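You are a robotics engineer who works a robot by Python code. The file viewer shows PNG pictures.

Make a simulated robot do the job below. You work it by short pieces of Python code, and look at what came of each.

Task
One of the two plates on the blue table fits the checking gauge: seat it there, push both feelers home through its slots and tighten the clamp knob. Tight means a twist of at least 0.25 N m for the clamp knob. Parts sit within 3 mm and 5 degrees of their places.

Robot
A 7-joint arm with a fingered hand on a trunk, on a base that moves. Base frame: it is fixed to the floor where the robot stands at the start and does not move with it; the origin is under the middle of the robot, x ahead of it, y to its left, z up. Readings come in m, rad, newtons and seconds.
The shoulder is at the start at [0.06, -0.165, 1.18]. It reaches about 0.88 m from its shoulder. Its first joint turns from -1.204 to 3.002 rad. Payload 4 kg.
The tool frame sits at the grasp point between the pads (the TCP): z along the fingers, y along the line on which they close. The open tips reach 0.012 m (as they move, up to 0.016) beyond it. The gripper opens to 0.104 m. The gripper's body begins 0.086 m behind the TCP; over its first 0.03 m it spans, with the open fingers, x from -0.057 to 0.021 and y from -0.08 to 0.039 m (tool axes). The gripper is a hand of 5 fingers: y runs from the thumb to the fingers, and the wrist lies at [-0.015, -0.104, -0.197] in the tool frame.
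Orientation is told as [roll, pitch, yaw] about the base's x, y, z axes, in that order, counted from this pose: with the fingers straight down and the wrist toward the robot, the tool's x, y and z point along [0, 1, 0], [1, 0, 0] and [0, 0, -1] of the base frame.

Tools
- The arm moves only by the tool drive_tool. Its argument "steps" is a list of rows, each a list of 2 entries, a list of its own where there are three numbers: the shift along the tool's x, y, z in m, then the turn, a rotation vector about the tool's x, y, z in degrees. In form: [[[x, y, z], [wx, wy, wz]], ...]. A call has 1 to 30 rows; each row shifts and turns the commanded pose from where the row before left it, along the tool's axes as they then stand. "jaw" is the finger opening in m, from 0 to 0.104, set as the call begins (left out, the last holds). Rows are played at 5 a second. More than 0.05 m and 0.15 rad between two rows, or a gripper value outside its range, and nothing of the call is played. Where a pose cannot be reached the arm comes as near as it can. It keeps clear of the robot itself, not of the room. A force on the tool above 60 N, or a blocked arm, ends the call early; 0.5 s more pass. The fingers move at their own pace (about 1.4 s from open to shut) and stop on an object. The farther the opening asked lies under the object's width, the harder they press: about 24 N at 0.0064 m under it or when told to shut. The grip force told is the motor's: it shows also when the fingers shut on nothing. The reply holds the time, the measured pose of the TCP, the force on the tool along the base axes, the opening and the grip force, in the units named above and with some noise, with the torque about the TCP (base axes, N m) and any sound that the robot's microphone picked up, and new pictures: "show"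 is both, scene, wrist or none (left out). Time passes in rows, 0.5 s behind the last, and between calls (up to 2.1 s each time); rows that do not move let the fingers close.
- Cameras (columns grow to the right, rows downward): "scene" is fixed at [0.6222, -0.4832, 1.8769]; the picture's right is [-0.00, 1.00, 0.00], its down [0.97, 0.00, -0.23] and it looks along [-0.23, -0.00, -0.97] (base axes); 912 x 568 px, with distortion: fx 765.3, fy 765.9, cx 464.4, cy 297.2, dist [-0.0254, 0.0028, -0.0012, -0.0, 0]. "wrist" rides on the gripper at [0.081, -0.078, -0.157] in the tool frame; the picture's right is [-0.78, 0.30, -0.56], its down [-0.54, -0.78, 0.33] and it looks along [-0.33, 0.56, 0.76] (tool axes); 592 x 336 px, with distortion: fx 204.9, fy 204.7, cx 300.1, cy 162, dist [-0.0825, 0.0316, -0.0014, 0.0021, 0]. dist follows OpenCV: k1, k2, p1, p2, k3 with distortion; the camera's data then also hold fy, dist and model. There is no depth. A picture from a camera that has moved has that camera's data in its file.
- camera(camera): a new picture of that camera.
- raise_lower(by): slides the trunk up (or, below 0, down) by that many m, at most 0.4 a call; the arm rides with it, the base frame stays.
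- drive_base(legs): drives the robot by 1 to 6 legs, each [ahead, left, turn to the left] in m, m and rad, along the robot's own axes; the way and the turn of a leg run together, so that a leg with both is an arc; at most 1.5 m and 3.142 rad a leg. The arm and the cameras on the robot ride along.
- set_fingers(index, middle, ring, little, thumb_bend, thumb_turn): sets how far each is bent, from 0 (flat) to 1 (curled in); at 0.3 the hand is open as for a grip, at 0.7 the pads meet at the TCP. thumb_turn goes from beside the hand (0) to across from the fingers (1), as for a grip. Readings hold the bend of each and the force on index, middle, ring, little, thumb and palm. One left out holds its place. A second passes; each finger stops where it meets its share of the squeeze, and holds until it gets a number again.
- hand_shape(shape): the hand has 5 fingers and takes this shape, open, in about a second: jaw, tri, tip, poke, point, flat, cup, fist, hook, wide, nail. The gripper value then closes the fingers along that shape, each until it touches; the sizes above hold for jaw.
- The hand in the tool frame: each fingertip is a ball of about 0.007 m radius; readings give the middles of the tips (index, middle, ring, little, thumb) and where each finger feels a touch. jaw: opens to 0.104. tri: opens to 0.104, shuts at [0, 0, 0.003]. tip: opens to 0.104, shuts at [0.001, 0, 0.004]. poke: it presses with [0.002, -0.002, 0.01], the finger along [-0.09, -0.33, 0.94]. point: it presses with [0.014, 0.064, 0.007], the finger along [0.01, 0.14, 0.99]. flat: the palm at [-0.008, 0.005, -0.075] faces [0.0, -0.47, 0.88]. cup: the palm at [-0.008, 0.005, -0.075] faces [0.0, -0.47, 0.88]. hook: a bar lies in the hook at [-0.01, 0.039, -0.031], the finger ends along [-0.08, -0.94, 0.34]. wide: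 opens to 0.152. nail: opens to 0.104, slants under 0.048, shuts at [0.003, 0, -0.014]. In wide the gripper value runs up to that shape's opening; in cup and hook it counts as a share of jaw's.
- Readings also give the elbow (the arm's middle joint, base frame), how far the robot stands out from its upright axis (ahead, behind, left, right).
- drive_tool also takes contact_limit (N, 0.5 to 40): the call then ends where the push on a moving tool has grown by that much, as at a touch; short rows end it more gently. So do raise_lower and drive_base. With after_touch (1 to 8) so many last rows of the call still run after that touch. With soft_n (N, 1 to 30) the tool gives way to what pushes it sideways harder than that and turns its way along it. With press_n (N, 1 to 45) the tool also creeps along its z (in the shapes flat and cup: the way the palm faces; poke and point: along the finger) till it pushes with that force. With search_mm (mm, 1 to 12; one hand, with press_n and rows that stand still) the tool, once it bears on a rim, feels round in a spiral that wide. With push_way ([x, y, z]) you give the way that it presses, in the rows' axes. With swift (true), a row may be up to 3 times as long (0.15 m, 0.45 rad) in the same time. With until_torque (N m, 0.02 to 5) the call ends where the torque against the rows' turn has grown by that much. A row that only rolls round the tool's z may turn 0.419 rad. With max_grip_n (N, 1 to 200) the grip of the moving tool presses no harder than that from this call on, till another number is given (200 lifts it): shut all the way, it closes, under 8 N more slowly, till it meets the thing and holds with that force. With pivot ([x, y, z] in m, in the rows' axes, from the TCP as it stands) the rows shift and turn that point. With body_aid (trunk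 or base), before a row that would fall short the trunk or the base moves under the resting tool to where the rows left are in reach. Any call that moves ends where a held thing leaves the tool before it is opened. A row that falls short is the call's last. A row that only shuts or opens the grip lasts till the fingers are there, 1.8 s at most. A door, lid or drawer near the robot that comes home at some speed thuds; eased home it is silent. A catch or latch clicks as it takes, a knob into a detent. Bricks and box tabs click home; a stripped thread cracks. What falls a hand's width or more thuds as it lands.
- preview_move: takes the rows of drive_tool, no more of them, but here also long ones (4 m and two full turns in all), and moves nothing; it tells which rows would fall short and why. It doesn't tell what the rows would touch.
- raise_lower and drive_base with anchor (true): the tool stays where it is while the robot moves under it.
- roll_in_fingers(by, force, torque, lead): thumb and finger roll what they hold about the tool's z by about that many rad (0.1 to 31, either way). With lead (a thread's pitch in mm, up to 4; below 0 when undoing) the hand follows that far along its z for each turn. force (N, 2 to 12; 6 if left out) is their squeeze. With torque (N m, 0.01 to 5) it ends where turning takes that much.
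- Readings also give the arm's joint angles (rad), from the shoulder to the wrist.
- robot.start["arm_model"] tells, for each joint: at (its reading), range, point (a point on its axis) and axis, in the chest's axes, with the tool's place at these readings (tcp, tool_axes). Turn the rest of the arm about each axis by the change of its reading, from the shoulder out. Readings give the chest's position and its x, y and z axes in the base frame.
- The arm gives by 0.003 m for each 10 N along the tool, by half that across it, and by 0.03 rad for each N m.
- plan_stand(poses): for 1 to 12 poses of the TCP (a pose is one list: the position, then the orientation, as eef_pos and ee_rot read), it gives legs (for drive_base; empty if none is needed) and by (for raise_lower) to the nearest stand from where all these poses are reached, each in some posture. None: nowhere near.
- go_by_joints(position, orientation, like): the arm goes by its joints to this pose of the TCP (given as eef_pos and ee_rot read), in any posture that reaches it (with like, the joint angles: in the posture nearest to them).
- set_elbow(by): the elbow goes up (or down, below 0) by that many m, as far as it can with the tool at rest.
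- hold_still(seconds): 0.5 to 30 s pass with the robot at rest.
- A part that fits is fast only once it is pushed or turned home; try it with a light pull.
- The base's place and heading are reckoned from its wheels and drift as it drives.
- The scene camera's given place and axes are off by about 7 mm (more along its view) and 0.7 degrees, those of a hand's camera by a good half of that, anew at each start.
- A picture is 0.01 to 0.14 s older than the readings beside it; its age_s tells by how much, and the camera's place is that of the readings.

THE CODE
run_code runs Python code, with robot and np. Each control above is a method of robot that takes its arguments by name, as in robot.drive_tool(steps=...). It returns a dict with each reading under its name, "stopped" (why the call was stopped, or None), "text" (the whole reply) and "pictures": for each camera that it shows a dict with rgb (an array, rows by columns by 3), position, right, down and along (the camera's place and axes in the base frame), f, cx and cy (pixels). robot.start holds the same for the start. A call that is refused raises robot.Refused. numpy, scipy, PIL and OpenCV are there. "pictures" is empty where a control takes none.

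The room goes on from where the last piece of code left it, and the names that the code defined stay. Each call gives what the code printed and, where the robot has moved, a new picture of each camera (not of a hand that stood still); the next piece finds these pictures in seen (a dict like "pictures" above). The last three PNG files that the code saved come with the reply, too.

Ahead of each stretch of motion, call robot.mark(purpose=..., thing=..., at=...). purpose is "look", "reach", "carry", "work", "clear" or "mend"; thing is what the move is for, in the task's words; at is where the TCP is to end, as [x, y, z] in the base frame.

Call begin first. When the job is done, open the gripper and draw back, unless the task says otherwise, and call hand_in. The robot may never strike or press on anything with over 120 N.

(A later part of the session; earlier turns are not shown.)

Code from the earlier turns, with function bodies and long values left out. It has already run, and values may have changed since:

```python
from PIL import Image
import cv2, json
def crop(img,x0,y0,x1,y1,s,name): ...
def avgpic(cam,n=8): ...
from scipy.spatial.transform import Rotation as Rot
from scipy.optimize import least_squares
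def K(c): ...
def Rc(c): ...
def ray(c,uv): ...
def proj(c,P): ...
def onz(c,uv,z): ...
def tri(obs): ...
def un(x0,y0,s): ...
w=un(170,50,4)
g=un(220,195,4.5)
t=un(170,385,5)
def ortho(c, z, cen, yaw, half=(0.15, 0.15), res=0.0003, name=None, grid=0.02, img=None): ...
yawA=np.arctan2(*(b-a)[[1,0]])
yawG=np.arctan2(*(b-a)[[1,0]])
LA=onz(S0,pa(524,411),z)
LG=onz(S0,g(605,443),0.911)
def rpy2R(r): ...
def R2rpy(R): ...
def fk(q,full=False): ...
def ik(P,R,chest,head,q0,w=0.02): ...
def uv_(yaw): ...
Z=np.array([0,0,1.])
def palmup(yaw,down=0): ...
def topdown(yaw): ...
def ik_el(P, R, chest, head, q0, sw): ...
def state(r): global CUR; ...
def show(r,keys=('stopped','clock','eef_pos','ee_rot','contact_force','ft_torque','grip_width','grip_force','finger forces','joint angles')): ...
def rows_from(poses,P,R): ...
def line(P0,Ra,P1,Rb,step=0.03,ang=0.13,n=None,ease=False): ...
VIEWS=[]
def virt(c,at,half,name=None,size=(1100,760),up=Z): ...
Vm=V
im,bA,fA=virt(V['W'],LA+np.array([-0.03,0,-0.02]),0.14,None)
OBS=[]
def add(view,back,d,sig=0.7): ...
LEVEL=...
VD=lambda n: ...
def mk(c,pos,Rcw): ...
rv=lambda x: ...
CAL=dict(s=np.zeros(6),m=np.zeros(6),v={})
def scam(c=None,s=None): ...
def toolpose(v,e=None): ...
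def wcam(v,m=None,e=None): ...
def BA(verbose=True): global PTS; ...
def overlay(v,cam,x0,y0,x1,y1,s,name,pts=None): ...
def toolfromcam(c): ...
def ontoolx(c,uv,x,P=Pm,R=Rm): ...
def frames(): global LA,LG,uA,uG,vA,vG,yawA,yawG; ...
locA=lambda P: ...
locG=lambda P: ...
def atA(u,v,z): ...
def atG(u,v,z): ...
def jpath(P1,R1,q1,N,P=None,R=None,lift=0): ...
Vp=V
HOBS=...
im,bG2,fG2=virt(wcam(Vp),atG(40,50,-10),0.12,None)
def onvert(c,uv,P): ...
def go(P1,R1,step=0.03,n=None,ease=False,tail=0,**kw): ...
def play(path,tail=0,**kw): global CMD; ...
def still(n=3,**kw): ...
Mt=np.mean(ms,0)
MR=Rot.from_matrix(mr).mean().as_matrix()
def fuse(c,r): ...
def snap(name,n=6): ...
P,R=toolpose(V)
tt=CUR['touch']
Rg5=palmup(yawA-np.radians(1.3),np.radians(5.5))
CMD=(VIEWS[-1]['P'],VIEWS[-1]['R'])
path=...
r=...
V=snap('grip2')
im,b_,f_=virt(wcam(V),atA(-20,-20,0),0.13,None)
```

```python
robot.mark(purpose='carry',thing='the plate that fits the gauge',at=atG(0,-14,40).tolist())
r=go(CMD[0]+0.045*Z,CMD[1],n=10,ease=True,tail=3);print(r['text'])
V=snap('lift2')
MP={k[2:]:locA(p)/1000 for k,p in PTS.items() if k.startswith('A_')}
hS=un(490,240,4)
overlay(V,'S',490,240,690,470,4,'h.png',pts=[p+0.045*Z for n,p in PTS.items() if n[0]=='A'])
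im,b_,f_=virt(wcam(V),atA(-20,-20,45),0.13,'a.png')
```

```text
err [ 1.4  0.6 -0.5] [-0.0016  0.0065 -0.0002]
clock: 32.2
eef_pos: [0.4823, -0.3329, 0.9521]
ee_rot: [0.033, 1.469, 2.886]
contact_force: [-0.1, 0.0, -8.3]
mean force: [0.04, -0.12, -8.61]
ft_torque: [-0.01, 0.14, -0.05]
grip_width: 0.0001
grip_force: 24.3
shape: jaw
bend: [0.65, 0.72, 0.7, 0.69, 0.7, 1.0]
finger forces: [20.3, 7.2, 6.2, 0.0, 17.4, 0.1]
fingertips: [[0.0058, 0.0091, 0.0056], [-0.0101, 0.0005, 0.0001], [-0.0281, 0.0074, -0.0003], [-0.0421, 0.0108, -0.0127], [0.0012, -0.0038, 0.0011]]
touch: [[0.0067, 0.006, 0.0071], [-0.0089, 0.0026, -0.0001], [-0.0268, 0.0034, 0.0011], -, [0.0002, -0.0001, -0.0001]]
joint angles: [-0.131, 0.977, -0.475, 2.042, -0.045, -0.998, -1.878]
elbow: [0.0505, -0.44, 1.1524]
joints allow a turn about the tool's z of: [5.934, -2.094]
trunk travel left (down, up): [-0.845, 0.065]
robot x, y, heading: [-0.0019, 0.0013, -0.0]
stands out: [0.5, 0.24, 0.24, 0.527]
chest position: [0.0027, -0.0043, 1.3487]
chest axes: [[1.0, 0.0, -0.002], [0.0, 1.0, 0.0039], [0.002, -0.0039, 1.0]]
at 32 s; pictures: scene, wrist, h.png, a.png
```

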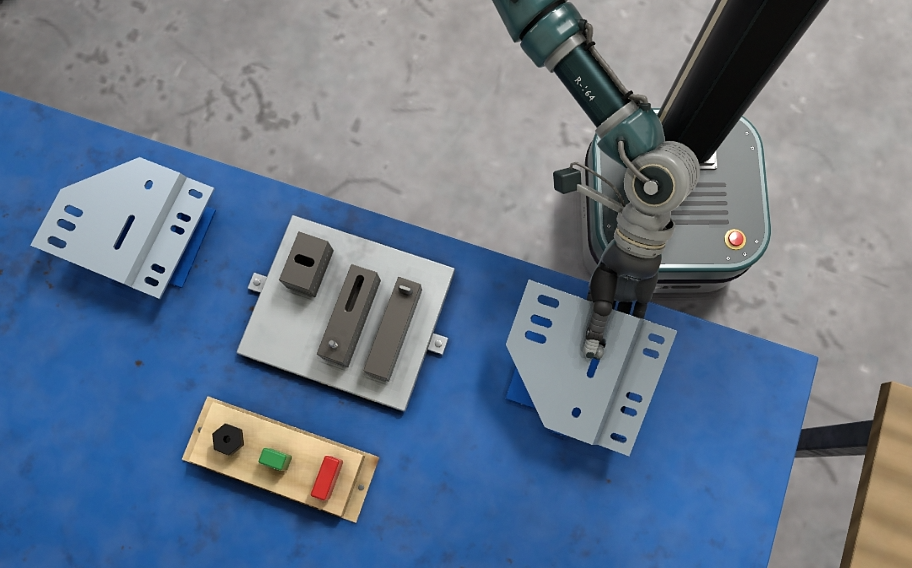

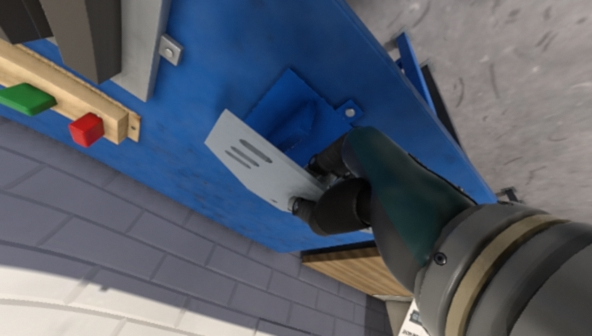

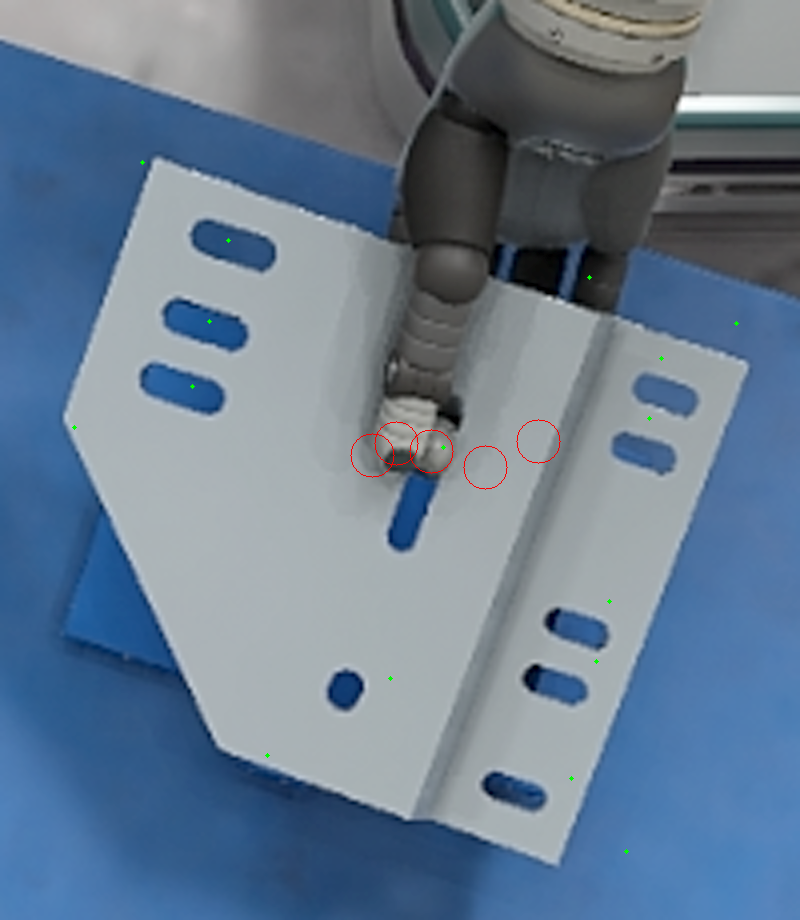

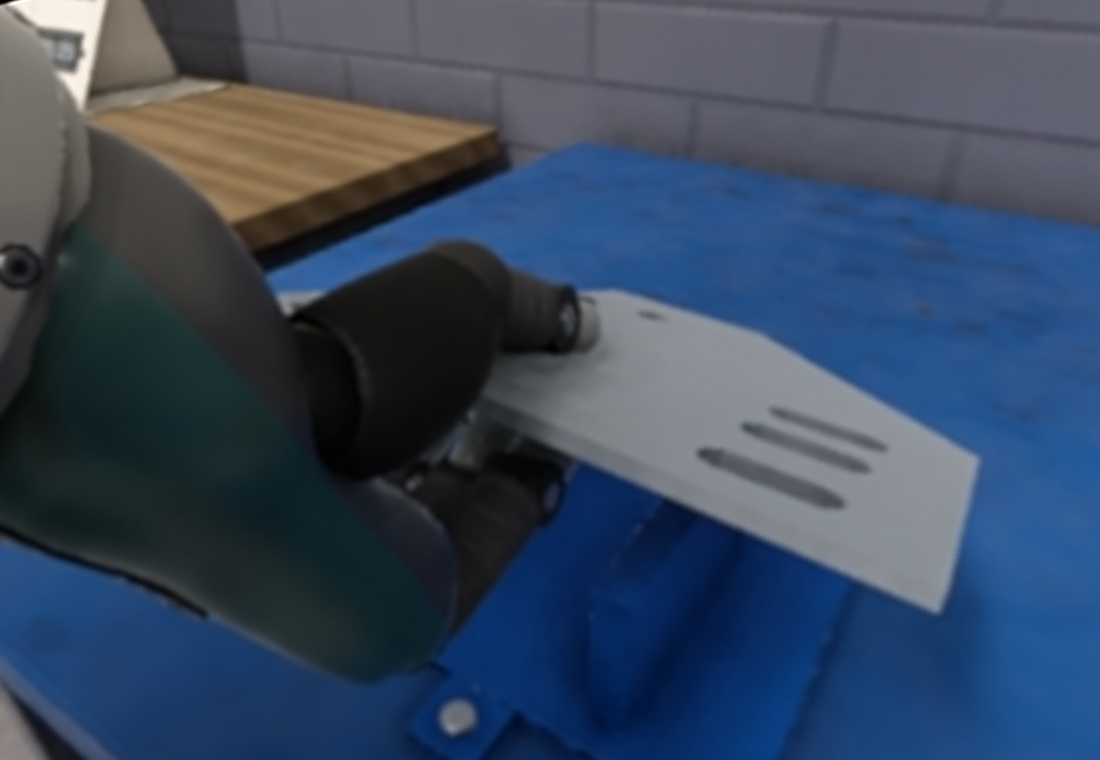

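```python
def fitplate(obs,x0=None,verbose=True):
    # obs: list of (cam, name, uv, sigma); returns origin, R (cols u,v,n)
    X=np.array([MP[o[1]] if isinstance(o[1],str) else o[1] for o in obs])
    def f(x):
        Q=x[:3]+X@Rot.from_euler('xyz',x[3:]).as_matrix().T
        return np.concatenate([(proj(o[0],q)[0]-o[2])/o[3] for o,q in zip(obs,Q)])
    s=least_squares(f,np.r_[LA,0,0,yawA] if x0 is None else x0,loss='soft_l1',x_scale=0.001)
    sd=np.sqrt(np.diag(np.linalg.inv(s.jac.T@s.jac)))
    if verbose: print('origin',s.x[:3],'roll,pitch,yaw',np.degrees(s.x[3:]),'sd',sd[:3]*1000,np.degrees(sd[3:]),'rms',np.sqrt(np.mean(s.fun**2)));print(np.round(s.fun.reshape(-1,2),1).tolist())
    return s.x,Rot.from_euler('xyz',s.x[3:]).as_matrix()
cs=scam();cw=wcam(V)
ob=[(cs,k,hS(*p),0.4) for k,p in dict(tl=(154,156),l=(62,419),bl=(217,747),br=(558,866),tr=(750,363),hole=(345,690),s1=(233,245),s2=(205,324),s3=(182,389),f1=(665,394),f2=(644,452),f3=(576,628),f4=(555,683),f5=(514,791)).items()]
ob+=[(cw,k,b_(*p),0.6) for k,p in dict(tl=(943,597),l=(981,458),bl=(765,333),hole=(653,316),s1=(771,478),s2=(807,448),s3=(828,429)).items()]
xp,Rp=fitplate(ob)
Pt,Rt=toolpose(V)
print('plate in tool',Rt.T@(xp[:3]-Pt),'\n',Rt.T@Rp);print('tool in plate',Rp.T@(Pt-xp[:3])*1000)
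for k in('tl','l','bl','br','tr'):print(k,locA(xp[:3]+Rp@MP[k]))
for tp in CUR['fingertips']:print(Rp.T@(Pt+Rt@np.array(tp)-xp[:3])*1000)
```

```text
origin [ 0.4914 -0.3249  0.9497] roll,pitch,yaw [  1.2568  19.133  -20.3835] sd [0.173  0.1964 0.5693] [0.3887 0.3575 0.0978] rms 0.7873640536225808
[[-0.2, 0.5], [-0.7, -0.8], [0.2, 0.9], [0.1, -1.1], [-0.4, 1.1], [-0.3, -0.7], [-0.0, -0.7], [-0.1, 0.5], [-0.3, -0.7], [0.0, -0.3], [-0.2, 0.2], [0.5, 0.3], [0.1, 0.9], [-0.2, 0.1], [-2.6, 0.1], [-0.4, -0.5], [1.9, 1.0], [-0.0, 0.3], [1.7, -0.3], [1.6, 0.4], [0.6, 0.1]]
plate in tool [-0.0105  0.0021  0.0065] 
 [[ 0.0618 -0.997   0.0471]
 [ 0.2301 -0.0317 -0.9727]
 [ 0.9712  0.071   0.2274]]
tool in plate [ -6.1942 -10.8725   1.0649]
tl [ -62.  -106.5   58.6]
l [  18.3 -114.    30.7]
bl [102.  -41.9   6. ]
br [109.1  68.8  -0.6]
tr [-46.4  82.8  53.4]
[  1.6971 -16.5457  -6.2393]
[-6.6067 -0.8118  0.1256]
[-6.5206 16.8867 -7.5246]
[-18.6469  29.8563 -14.3114]
[ -5.9261 -11.8704   5.0677]
at 32 s; pictures: none, as the robot has not moved
```

```python
def chest_for(su,sv,dz):
    s=atG(su,sv,0);return np.array([s[0]-0.0595,s[1]+0.1604,1.18+dz])
qc=np.array(CUR['joint angles']);qt=np.array([0.3,0.9,0.8,1.2,0.6,-1.2,0.0])
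for su,sv in((-350,-10),(-380,-10)):
    print(su,sv,chest_for(su,sv,0))
    for nm,P,R,dz,q0,sws in(('above',atG(5,-11,85),palmup(yawG,.21),.17,qc,(60,85)),('slid',atG(-35,-11,50),palmup(yawG,.35),.17,qc,(60,85)),('rel',atG(-85,-11,2),palmup(yawG,.26),.17,qc,(60,85)),
        ('red',atG(230,40,-10),topdown(yawG+np.pi/2),.06,qt,(40,70)),('redin',atG(0,0,25),topdown(yawG+np.pi/2),.06,qt,(40,70)),('green',atG(230,-30,-10),topdown(yawG),.06,qt,(40,70)),('greenin',atG(-20,-78,45),topdown(yawG),.06,qt,(40,70)),
        ('knob',atG(230,-92,-10),topdown(yawG+np.pi/3),.06,qt,(40,70)),('knobin',atG(72,0,25),topdown(yawG+np.pi/2),.06,qt,(40,70))):
        for sw in sws:
            q,e=ik_el(P,R,chest_for(su,sv,dz),0,q0,np.radians(sw));print('  ',nm,sw,np.round(q,2),round(e,3),np.round(fk(q,True)[2][3]+chest_for(su,sv,dz),2))
```

```text
-350 -10 [ 0.006  -0.3611  1.18  ]
   above 60 [-0.39  0.83 -0.25  2.38 -0.02 -1.3  -2.03] 0.0 [-0.01 -0.77  1.13]
   above 85 [-0.04  1.18 -0.75  2.39 -0.   -1.31 -1.6 ] 0.0 [ 0.07 -0.83  1.21]
   slid 60 [-0.45  0.82 -0.28  2.39  0.03 -1.33 -2.03] 0.0 [-0.02 -0.77  1.13]
   slid 85 [-0.1   1.16 -0.77  2.39  0.06 -1.31 -1.61] 0.0 [ 0.07 -0.83  1.2 ]
   rel 60 [-0.61  0.78 -0.42  2.31 -0.35 -1.15 -1.84] 0.0 [-0.06 -0.75  1.14]
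   rel 85 [-0.2   1.08 -0.96  2.31 -0.34 -1.29 -1.43] 0.0 [ 0.04 -0.81  1.18]
   red 40 [ 0.88  0.61 -0.37  0.88  1.31 -1.55 -1.35] 0.0 [ 0.29 -0.71  1.08]
   red 70 [ 1.05  0.78 -0.96  0.88  1.78 -1.32 -1.34] 0.0 [ 0.29 -0.75  1.13]
   redin 40 [ 0.04  0.7   0.26  1.99  1.38 -1.74 -0.93] 0.0 [ 0.09 -0.75  0.99]
   redin 70 [-0.06  1.12  0.03  1.99  1.64 -1.29 -0.9 ] 0.0 [ 0.08 -0.83  1.09]
   green 40 [ 0.43  0.67 -0.14  1.56  0.44 -1.32  0.43] 0.0 [ 0.2  -0.73  1.01]
   green 70 [ 0.64  0.99 -0.68  1.56  0.69 -1.11  0.77] 0.0 [ 0.2  -0.8   1.09]
   greenin 40 [-0.33  0.57  0.51  2.47  0.54 -1.64  0.42] 0.0 [-0.01 -0.71  0.97]
   greenin 70 [-0.66  0.98  0.54  2.47  0.65 -1.35  0.84] 0.0 [-0.03 -0.81  1.09]
   knob 40 [ 0.6   0.79 -0.07  1.07  1.23 -1.4  -1.01] 0.0 [ 0.22 -0.76  1.05]
   knob 70 [ 0.74  1.03 -0.64  1.07  1.67 -1.13 -0.98] 0.0 [ 0.2  -0.81  1.12]
   knobin 40 [ 0.27  0.74  0.09  1.72  1.37 -1.72 -1.01] 0.0 [ 0.15 -0.75  1.01]
   knobin 70 [ 0.35  1.12 -0.33  1.72  1.7  -1.31 -0.99] 0.0 [ 0.14 -0.83  1.1 ]
-380 -10 [-0.0224 -0.3512  1.18  ]
   above 60 [-0.3   0.84 -0.26  2.32  0.05 -1.29 -2.06] 0.0 [-0.01 -0.76  1.12]
   above 85 [ 0.06  1.18 -0.77  2.32  0.07 -1.27 -1.63] 0.0 [ 0.06 -0.82  1.21]
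   slid 60 [-0.36  0.82 -0.27  2.33  0.11 -1.33 -2.07] 0.0 [-0.03 -0.76  1.12]
   slid 85 [-0.    1.16 -0.78  2.33  0.14 -1.28 -1.65] 0.0 [ 0.05 -0.82  1.2 ]
   rel 60 [-0.54  0.77 -0.39  2.27 -0.26 -1.14 -1.9 ] 0.0 [-0.07 -0.74  1.13]
   rel 85 [-0.15  1.08 -0.91  2.27 -0.25 -1.25 -1.48] 0.0 [ 0.02 -0.8   1.18]
   red 40 [ 1.05  0.55 -0.47  0.58  1.32 -1.51 -1.48] 0.0 [ 0.3  -0.68  1.11]
   red 70 [ 1.17  0.66 -1.04  0.58  1.82 -1.36 -1.48] 0.0 [ 0.3  -0.71  1.14]
   redin 40 [ 0.13  0.72  0.19  1.89  1.37 -1.73 -0.96] 0.0 [ 0.09 -0.74  0.99]
   redin 70 [ 0.11  1.13 -0.12  1.89  1.67 -1.3  -0.94] 0.0 [ 0.07 -0.82  1.1 ]
   green 40 [ 0.54  0.66 -0.2   1.42  0.46 -1.27  0.4 ] 0.0 [ 0.19 -0.72  1.02]
   green 70 [ 0.75  0.95 -0.76  1.42  0.72 -1.07  0.71] 0.0 [ 0.19 -0.78  1.1 ]
   greenin 40 [-0.24  0.61  0.45  2.38  0.54 -1.63  0.43] 0.0 [-0.01 -0.72  0.97]
   greenin 70 [-0.55  1.04  0.45  2.38  0.67 -1.35  0.84] 0.0 [-0.03 -0.81  1.09]
   knob 40 [ 0.76  0.77 -0.19  0.87  1.25 -1.37 -1.09] 0.0 [ 0.22 -0.75  1.08]
   knob 70 [ 0.91  0.96 -0.78  0.87  1.72 -1.15 -1.07] 0.0 [ 0.21 -0.78  1.13]
   knobin 40 [ 0.38  0.75  0.02  1.6   1.36 -1.7  -1.06] 0.0 [ 0.15 -0.74  1.02]
   knobin 70 [ 0.51  1.1  -0.47  1.6   1.72 -1.32 -1.04] 0.0 [ 0.13 -0.81  1.11]
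at 32 s; pictures: none, as the robot has not moved
```

```python
def plateR(pitch,roll=0,yaw=None): return Rot.from_euler('xyz',[np.radians(roll),np.radians(pitch),yawG if yaw is None else yaw]).as_matrix()
INH=(Rt.T@(xp[:3]-Pt),Rt.T@Rp)  # plate in tool
def tool_for(Ph,Rpl,pt='hole'):
    Rt_=Rpl@INH[1].T;return Ph-Rpl@MP[pt]-Rt_@INH[0],Rt_
stud=PTS['stud_top']
Pa,Ra=tool_for(stud+0.032*Z,plateR(19));print(locG(Pa))
Pb=Pa+np.array([0,0.33,0]);P0,Rn=CMD
path=[]
for k in range(1,13):
    s=k/12;e=s*s*(3-2*s);ez=min(1,s*1.6);ez=ez*ez*(3-2*ez)
    p=P0+(Pb-P0)*e;p[2]=P0[2]+(Pb[2]-P0[2])*ez
    path.append((p,Rn@rv(Rot.from_matrix(Rn.T@Ra).as_rotvec()*e)))
print(robot.preview_move(steps=rows_from(path,*CMD))['text'])
robot.mark(purpose='carry',thing='the plate that fits the gauge',at=Pa.tolist())
r=play(path);print(r['text'])
V=snap('lift3')
def showplate(V,x=None,R=None,box=None,s=4,half=0.13):
    global hS,b_
    Pt,Rt=toolpose(V)
    if x is None: x=Pt+Rt@INH[0];R=Rt@INH[1]
    pts=[x[:3]+R@p for p in MP.values()]
    c=proj(scam(),x[:3]+R@np.array([0.02,-0.015,0]))[0];x0,y0=int(c[0])-110,int(c[1])-110
    hS=un(x0,y0,s);overlay(V,'S',x0,y0,x0+220,y0+220,s,'h.png',pts=pts)
    im,b_,f_=virt(wcam(V),x[:3]+R@np.array([0.0,-0.035,-0.01]),half,None)
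    for p in pts: cv2.circle(im,tuple(int(q) for q in f_(p)[0]),2,(255,0,0),-1)
    Image.fromarray(im).save('a.png')
showplate(V)
```

```text
[ -1.1 -11.   78.6]
every row is in reach
fingertips at the last pose, as now bent (base frame): [[0.399, -0.313, 0.977], [0.399, -0.296, 0.986], [0.403, -0.279, 0.98], [0.393, -0.262, 0.977], [0.397, -0.307, 0.991]]
err [ 0.4  0.8 -1.8] [-0.0047 -0.0024  0.003 ]
clock: 35.1
eef_pos: [0.3952, -0.3059, 0.9863]
ee_rot: [0.282, 1.469, -3.118]
contact_force: [0.4, -0.3, -8.8]
ft_torque: [0.06, 0.17, -0.01]
grip_width: 0.0001
grip_force: 24.2
shape: jaw
bend: [0.65, 0.72, 0.7, 0.7, 0.7, 1.0]
finger forces: [19.9, 7.1, 5.6, 0.3, 16.1, 0.1]
fingertips: [[0.0064, 0.0085, 0.0053], [-0.0103, 0.0014, 0.0019], [-0.0267, 0.0072, 0.0002], [-0.0408, 0.0099, -0.0121], [-0.0005, -0.0047, 0.0015]]
touch: [[0.0059, 0.0051, 0.0059], [-0.01, 0.0025, 0.0011], [-0.0273, 0.003, 0.0008], [-0.0462, 0.0057, -0.0114], [0.0006, 0.0004, -0.0005]]
joint angles: [-0.421, 1.103, -0.405, 2.339, -0.201, -1.124, -1.73]
elbow: [0.0135, -0.4669, 1.1964]
joints allow a turn about the tool's z of: [4.538, -1.745]
trunk travel left (down, up): [-0.845, 0.065]
robot x, y, heading: [-0.0019, 0.0013, -0.0]
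stands out: [0.413, 0.24, 0.24, 0.549]
chest position: [0.0014, -0.0053, 1.3487]
chest axes: [[1.0, 0.0, -0.0013], [0.0, 1.0, 0.0039], [0.0013, -0.0039, 1.0]]
at 35 s; pictures: scene, wrist, h.png, a.png
```

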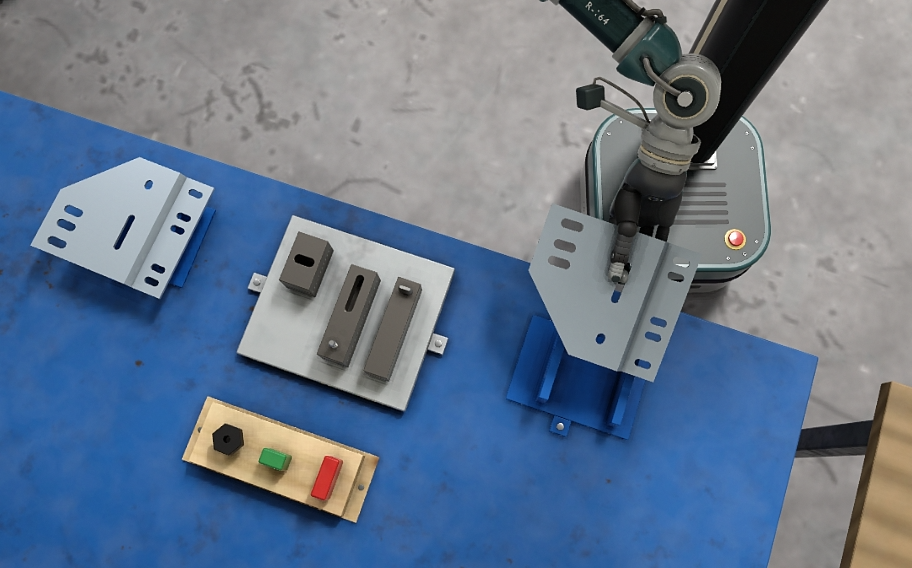

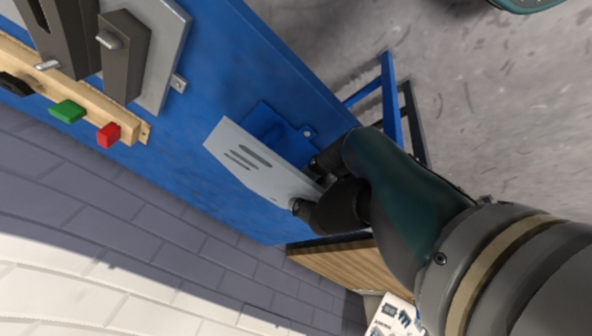

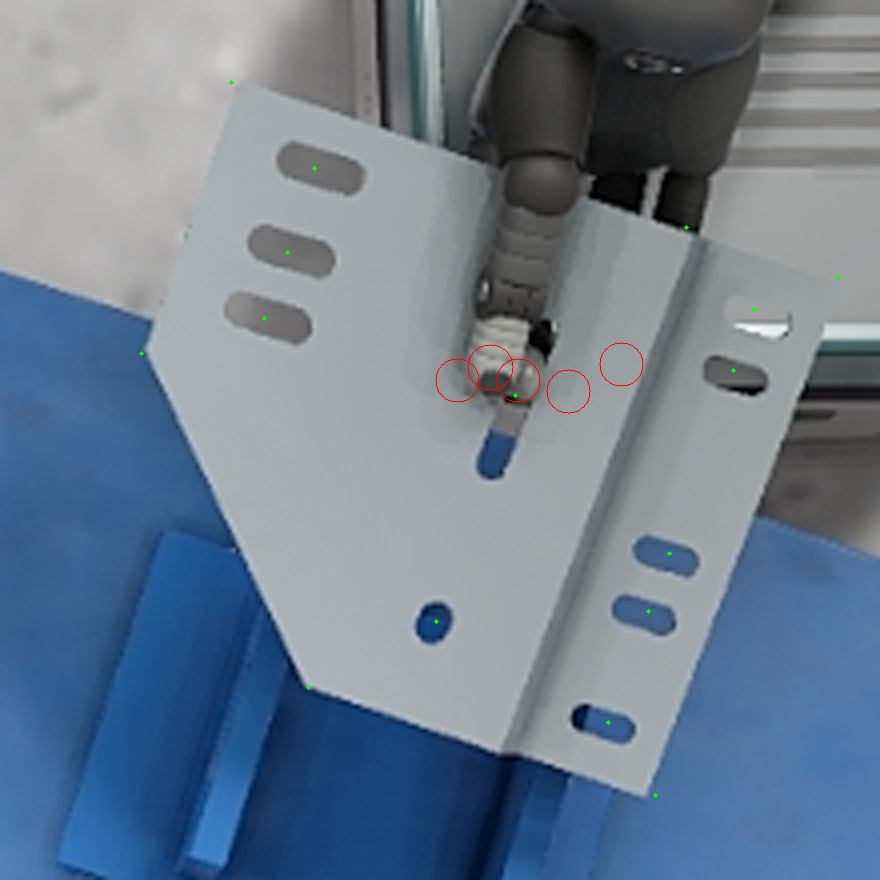

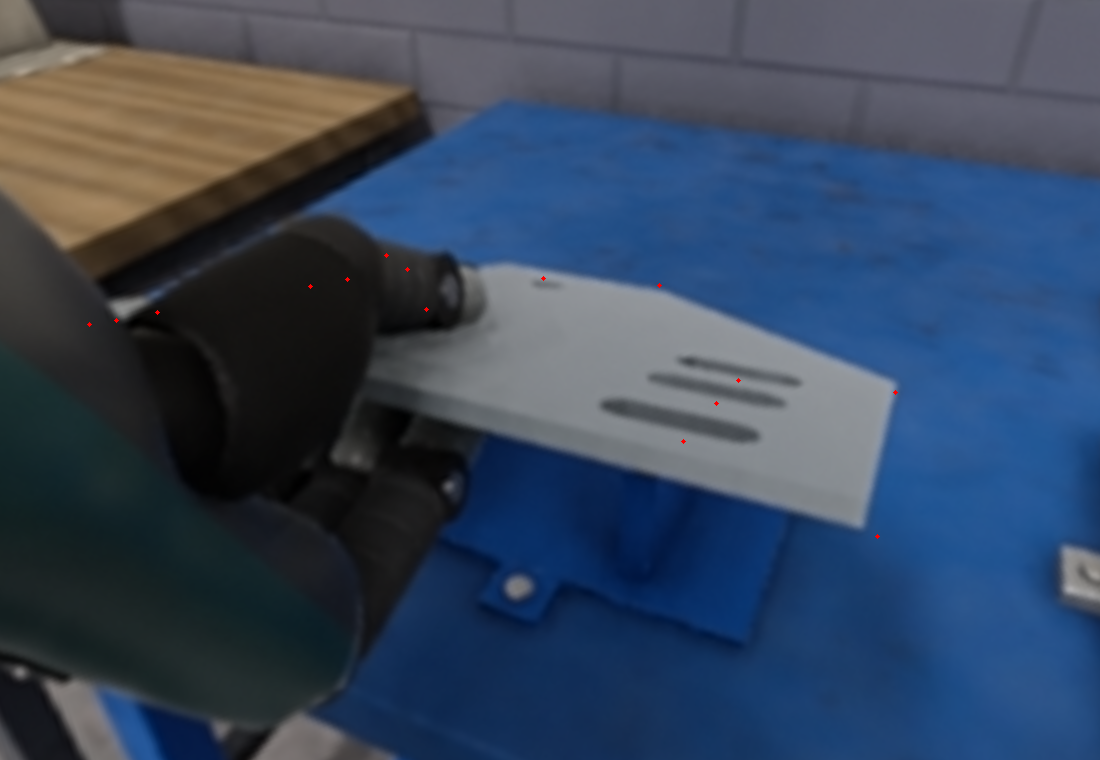

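```python
def refit(V,sp,wp):
    global xp,Rp,INH,Pt,Rt
    cs=scam();cw=wcam(V)
    ob=[(cs,k,hS(*p),0.4) for k,p in sp.items()]+[(cw,k,b_(*p),0.6) for k,p in wp.items()]
    xp,Rp=fitplate(ob,xp);Pt,Rt=toolpose(V);INH=(Rt.T@(xp[:3]-Pt),Rt.T@Rp)
    print('tool in plate',Rp.T@(Pt-xp[:3])*1000)
    for k in('tl','l','bl','br','tr','hole','f2'):print(k,locG(xp[:3]+Rp@MP[k]))
refit(V,dict(tl=(239,80),l=(145,349),bl=(306,687),br=(650,797),hole=(434,622),s1=(321,168),s2=(291,251),s3=(268,318),f2=(735,375),f3=(666,555),f4=(644,615),f5=(603,723)),dict(tl=(867,507),l=(897,384),bl=(664,291),hole=(546,285),s1=(680,420),s2=(718,390),s3=(739,371)))
```

```text
origin [ 0.4058 -0.2971  0.9837] roll,pitch,yaw [ -1.7793  20.2659 -20.131 ] sd [0.2077 0.1859 0.5707] [0.3858 0.3382 0.1087] rms 0.7371417823222208
[[-0.4, -0.2], [-0.7, 0.9], [-0.9, -1.0], [-1.6, -0.6], [0.0, -0.3], [-0.6, 0.1], [0.1, 0.6], [-0.3, -0.5], [-0.1, 0.5], [0.5, 0.9], [0.5, -0.7], [-0.1, 0.1], [-1.3, -0.1], [0.4, 0.1], [0.7, 0.9], [-0.1, 1.0], [1.3, -0.2], [1.9, 0.7], [1.0, 0.3]]
tool in plate [ -6.7091 -11.779    0.1766]
tl [-161.7  205.    99.2]
l [-81.7 203.4  69.6]
bl [ -5.5 281.5  39.5]
br [ -8.5 391.9  27.4]
tr [-163.5  394.5   84.5]
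hole [-34.8 312.1  49.4]
f2 [-130.1  373.8   72.7]
at 35 s; pictures: none, as the robot has not moved
```

```python
r=robot.drive_base(legs=[[0,-0.33,0]],contact_limit=10);state(r);print(r['text'])
V=snap('over');CMD=(V['P'],V['R'])
showplate(V)
im,bG3,fG3=virt(wcam(V),atG(40,-30,0),0.17,None);o=im.copy()
for n,p in PTS.items():
    if n[0]!='A': cv2.circle(o,tuple(int(x) for x in fG3(p)[0]),2,(255,0,0),-1)
Image.fromarray(o).save('g.png')
```

```text
clock: 42.1
eef_pos: [0.396, -0.635, 0.9872]
ee_rot: [0.284, 1.469, -3.12]
contact_force: [0.1, 0.3, -9.8]
ft_torque: [-0.01, 0.18, 0.0]
grip_width: 0.0001
grip_force: 24.1
shape: jaw
bend: [0.66, 0.72, 0.7, 0.71, 0.7, 1.0]
finger forces: [21.5, 7.6, 2.0, 4.5, 15.5, 0.0]
fingertips: [[0.0065, 0.0094, 0.0051], [-0.0115, 0.0019, 0.0023], [-0.0269, 0.0055, -0.0008], [-0.0423, 0.0043, -0.0128], [0.0009, -0.0063, 0.0024]]
touch: [[0.0069, 0.0043, 0.005], [-0.0077, 0.0015, 0.002], [-0.0256, 0.0011, 0.0029], [-0.0455, 0.0024, -0.0058], [-0.0003, -0.0006, -0.0008]]
joint angles: [-0.419, 1.101, -0.405, 2.339, -0.202, -1.124, -1.731]
elbow: [0.011, -0.7951, 1.1945]
trunk travel left (down, up): [-0.844, 0.066]
robot x, y, heading: [-0.0018, -0.3222, 0.0]
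stands out: [0.414, 0.24, 0.24, 0.549]
chest position: [0.0013, -0.334, 1.3496]
chest axes: [[1.0, -0.0015, -0.0013], [0.0015, 1.0, 0.0044], [0.0013, -0.0044, 1.0]]
at 42 s; pictures: scene, wrist, h.png, a.png, g.png
```

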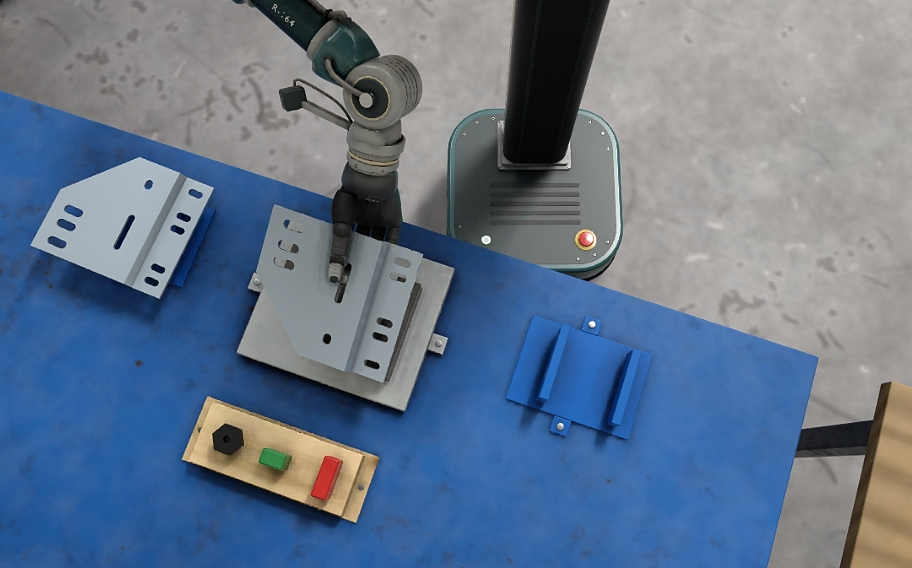

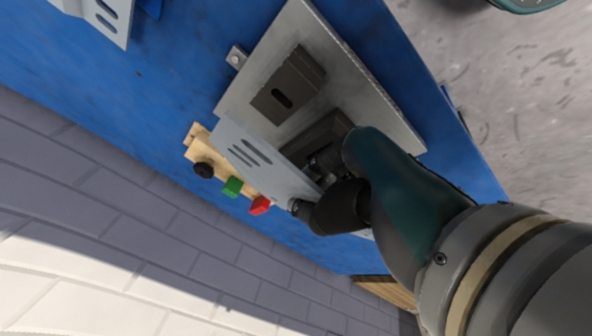

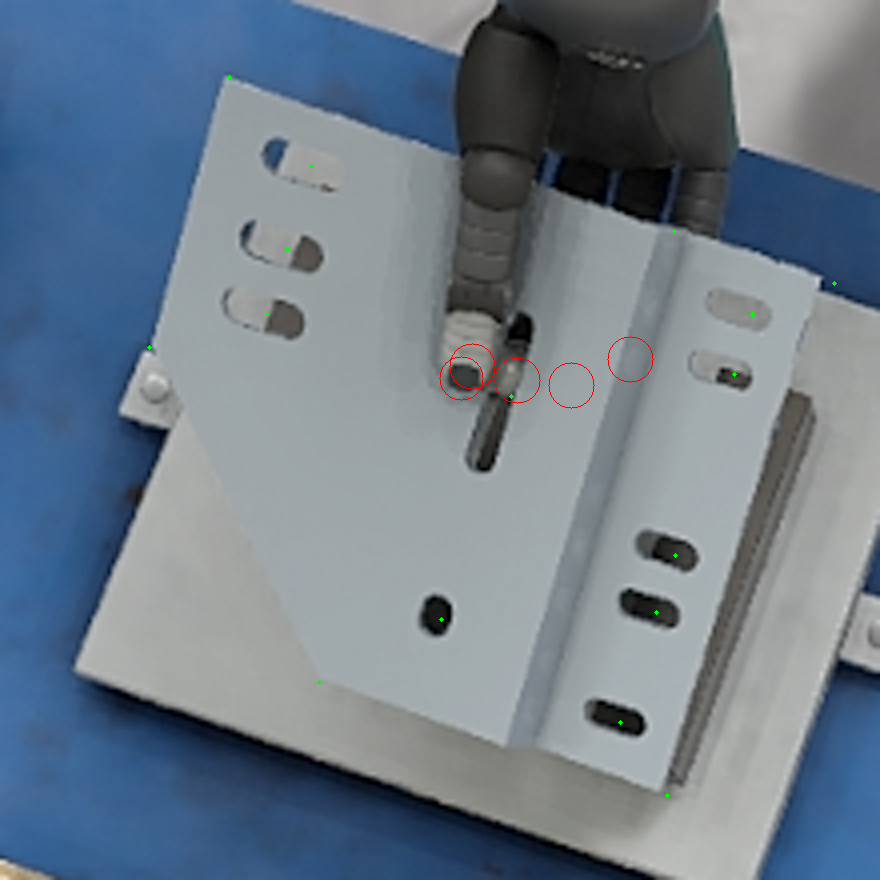

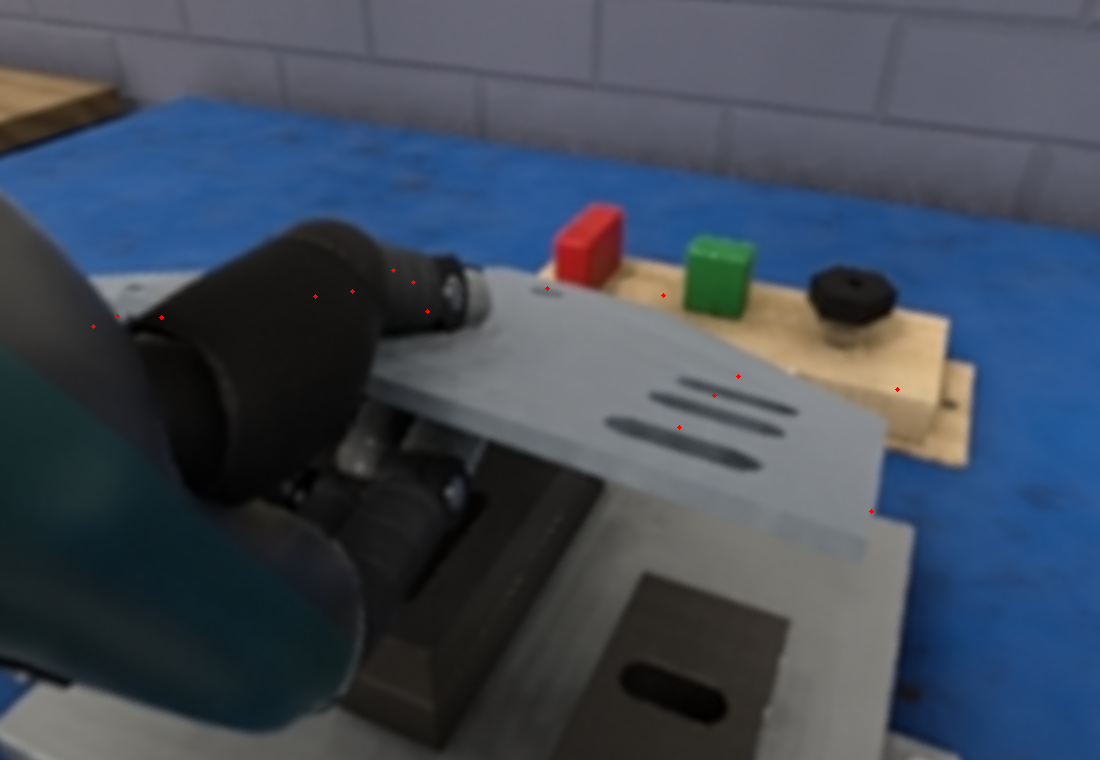

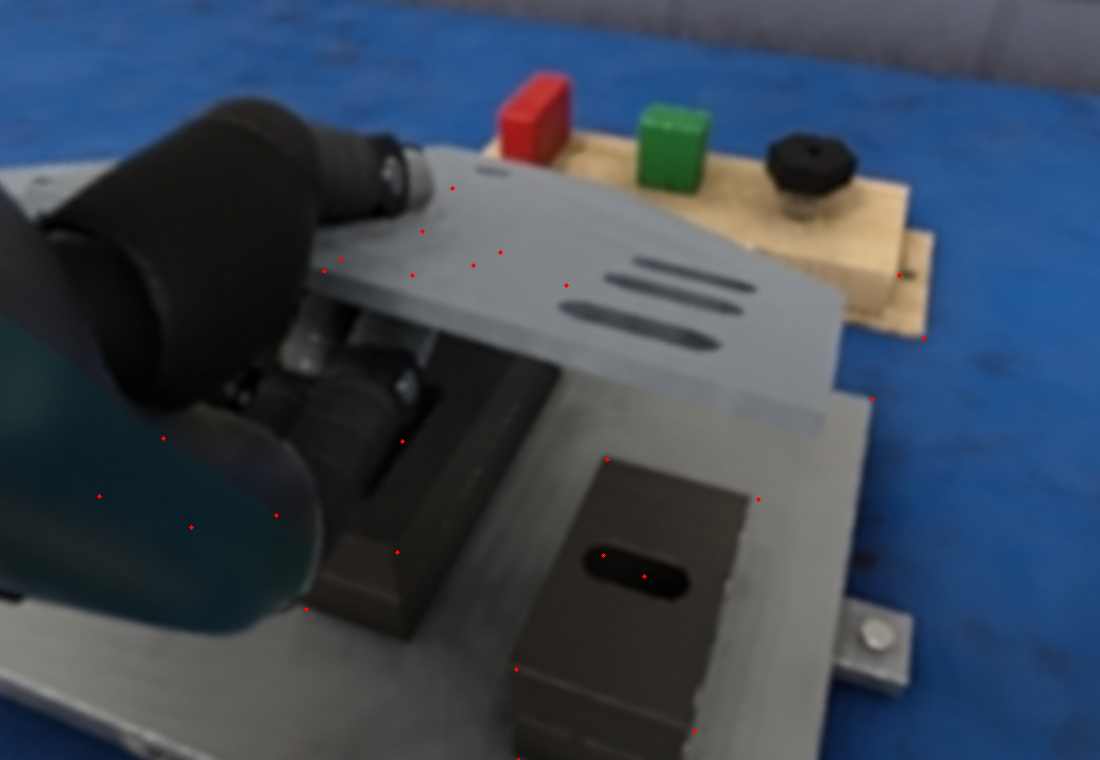

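```python
CAL['g']=np.zeros(6);GC=np.array([0.4,-0.63,0.95]);V['g']=True
def togrp(P,R,gx=None):
    gx=CAL['g'] if gx is None else gx
    Q=rv(gx[3:]);return GC+Q@(P-GC)+gx[:3],Q@R
def toolpose(v,e=None,gx=None):
    e=CAL['v'].get(v['name'],np.zeros(6)) if e is None else e
    P,R=togrp(v['P'],v['R'],gx) if v.get('g') else (v['P'],v['R'])
    return P+e[:3],rv(e[3:])@R
def wcam(v,m=None,e=None,gx=None):
    m=CAL['m'] if m is None else m
    P,R=toolpose(v,e,gx);return mk(v['W'],P+R@(Mt+m[:3]),R@rv(m[3:])@MR)
def snap(name,n=6):
    s,_=avgpic('scene',n);w_,_=avgpic('wrist',n);P,R=fuse(w_,CUR)
    v=dict(name=name,S=s,W=w_,r=CUR,P=P,R=R,g=True);VIEWS.append(v);return v
def BA(verbose=True):
    global PTS
    cnt={}
    for o in OBS: cnt[o[0]]=cnt.get(o[0],0)+1
    names=sorted(n for n in cnt if cnt[n]>1);ob=[o for o in OBS if cnt[o[0]]>1]
    vs=[v for v in VIEWS if any(o[1]==v['name'] for o in ob) or any(h[0]==v['name'] for h in HOBS)];vn=[v['name'] for v in vs]
    cams={'S':scam(),**{v['name']:wcam(v) for v in vs}}
    X0=np.array([tri([(cams[o[1]],o[2]) for o in ob if o[0]==n])[0] for n in names]);ix={n:i for i,n in enumerate(names)}
    by={k:[o for o in ob if o[1]==k] for k in cams};nb=18+6*len(vs)
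    def f(x,det=False):
        s=x[:6];m=x[6:12];gx=x[12:18];E=x[18:nb].reshape(-1,6);X=x[nb:].reshape(-1,3)
        cm={'S':scam(None,s),**{v['name']:wcam(v,m,E[i],gx) for i,v in enumerate(vs)}}
        res=[s/np.r_[.005,.005,.008,[.009]*3],m/np.r_[[.0035]*3,[.006]*3],gx/np.r_[.01,.01,.0005,.001,.001,.01],(E/np.r_[[.0005]*3,[.0017]*3]).ravel()];D=[]
        for k,os_ in by.items():
            if not os_: continue
            e=proj(cm[k],X[[ix[o[0]] for o in os_]])-np.array([o[2] for o in os_])
            res.append((e/np.array([o[3] for o in os_])[:,None]).ravel())
            if det:D+=[(o[0],k,np.round(ee,1).tolist()) for o,ee in zip(os_,e)]
        for h in HOBS:
            i=vn.index(h[0]);P,R=toolpose(vs[i],E[i],gx);e=proj(cm['S'] if h[1]=='S' else cm[h[0]],P+R@np.array(h[2]))[0]-h[3];res.append(e/h[4])
            if det:D.append(('hand'+h[1],h[0],np.round(e,1).tolist()))
        for k,l in LEVEL.items():
            zz=X[[ix[n] for n in l if n in ix],2];res.append((zz-zz.mean())/0.0003)
        return D if det else np.concatenate(res)
    x0=np.r_[CAL['s'],CAL['m'],CAL['g'],np.concatenate([CAL['v'].get(n,np.zeros(6)) for n in vn]),X0.ravel()]
    sol=least_squares(f,x0,loss='soft_l1',f_scale=1.5,x_scale=0.001,max_nfev=25)
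    x=sol.x;CAL['s']=x[:6];CAL['m']=x[6:12];CAL['g']=x[12:18]
    for i,n in enumerate(vn):CAL['v'][n]=x[18+6*i:24+6*i]
    X=x[nb:].reshape(-1,3);PTS={n:X[i] for n,i in ix.items()}
    sd=np.sqrt(np.diag(np.linalg.inv(sol.jac.T@sol.jac)));frames()
    if verbose:
        print('cost',sol.cost,len(sol.fun)-len(x));print('s',x[:6]);print('m',x[6:12],sd[6:12]);print('g',x[12:18],sd[12:18]);print(vn[-1],CAL['v'][vn[-1]])
        print([d for d in f(x,True) if np.abs(d[2]).max()>1.0]);print('LG',LG,np.degrees(yawG))
add('over',bG3,dict(B1_fl=(606,457),B1_fr=(750,496),B1_nl=(515,668),B1_nr=(690,729),G_slot=(637,571),B2_nr=(396,549),G_fr=(873,399),T_bnr=(925,337),T_nr=(893,277),b2_nl=(303,606),G_boltR=(877,632),T_fr=(910,185),T_bfr=(935,232)),0.6)
add('S',g,dict(G_boltR=(166,390),G_boltL=(982,665)),0.5);add('S',t,dict(T_fr=(97,378),T_bfr=(60,375)),0.7);add('preA',bG2,dict(G_boltL=(267,635)))
LEVEL['T'].append('T_fr');LEVEL['Tb'].append('T_bfr')
h3,b3=hS,b_
BA()
xp=np.r_[V['P']+V['R']@INH[0],xp[3:]]
refit(V,dict(tl=(225,76),bl=(320,680),br=(664,793),tr=(822,279),hole=(436,614),s1=(303,164),s2=(282,245),s3=(264,312),f1=(739,309),f2=(721,370),f3=(667,551),f4=(649,608),f5=(616,718)),dict(tl=(867,538),l=(888,420),hole=(546,292),s1=(684,444),s2=(717,414),s3=(739,396)))
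print(locG(PTS['stud_top']),locG(PTS['pin_top']),locG(Pt))
```

```text
cost 37.99762142210322 212
s [-0.0028  0.0013 -0.0033 -0.0046 -0.011  -0.0124]
m [ 0.0039 -0.0033 -0.0058 -0.007  -0.0038  0.0102] [0.0007 0.0007 0.0008 0.0019 0.0027 0.0027]
g [-0.0017 -0.0013 -0.0001  0.0001  0.0002  0.0017] [0.0014 0.0014 0.0005 0.001  0.001  0.0039]
over [-0.     -0.     -0.0001  0.0003  0.0005  0.    ]
[('b2_nl', 'mid', [0.1, -1.1]), ('T_nr', 'over', [-1.1, 0.3]), ('handS', 'mid', [1.2, -0.5]), ('handS', 'start', [-1.3, -0.6])]
LG [ 0.3989 -0.6273  0.9095] -19.174635464552196
origin [ 0.404  -0.629   0.9872] roll,pitch,yaw [  3.0603  22.4644 -19.6409] sd [0.2057 0.1575 0.6785] [0.5507 0.4269 0.1317] rms 0.9129916357084235
[[-0.1, 0.1], [-0.1, -1.9], [-0.8, -0.6], [-0.6, -0.6], [0.7, 0.7], [1.4, -0.3], [0.8, 1.1], [0.5, -0.2], [0.9, 0.2], [1.2, 0.2], [0.5, 0.5], [0.6, 0.8], [0.1, 0.2], [-2.1, -2.7], [-1.3, -1.3], [-1.2, 0.2], [-0.6, 0.5], [-0.3, 0.2], [0.1, -0.1]]
tool in plate [ -6.9253 -10.4165  -1.9021]
tl [ -55.9 -108.7   96.3]
l [  22.9 -109.6   63.6]
bl [ 99.8 -30.9  36.8]
br [98.8 80.2 33.6]
tr [-53.9  81.3  96.6]
hole [71.6 -0.6 50.2]
f2 [-21.4  61.   82. ]
[72.3 -0.3 20.4] [-26.7  60.4   4.7] [ -2.1 -10.1  78. ]
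at 42 s; pictures: none, as the robot has not moved
```

```python
MP['holem']=MP['hole']+np.array([0,0,-0.002]);stud=PTS['stud_top']
CMD=(Pt,Rt)
Pa,Ra=tool_for(stud+0.0075*Z,plateR(25),'holem');print(locG(Pa))
robot.mark(purpose='carry',thing='the plate that fits the gauge',at=Pa.tolist())
r=go(Pa,Ra,n=7,ease=True,contact_limit=4);show(r)
V=snap('over2');showplate(V)
c=proj(scam(),stud)[0];x0,y0=int(c[0])-25,int(c[1])-25;hZ=un(x0,y0,16)
overlay(V,'S',x0,y0,x0+50,y0+50,16,'z.png',pts=[stud,stud+0.0075*Z])
```

```text
[  1.1 -10.5  61.2]
err [ 1.2  1.7 -1.1] [ 0.0015 -0.0046 -0.0094]
stopped None
clock 43.7
eef_pos [0.3977, -0.6359, 0.9697]
ee_rot [0.459, 1.41, -2.924]
contact_force [-0.6, 0.3, -9.1]
ft_torque [0.01, 0.15, -0.01]
grip_width 0.0001
grip_force 23.5
finger forces [21.4, 8.2, 1.7, 4.9, 15.8, 0.1]
joint angles [-0.37, 1.094, -0.445, 2.297, -0.152, -1.126, -1.798]
at 44 s; pictures: scene, wrist, h.png, a.png, z.png
```

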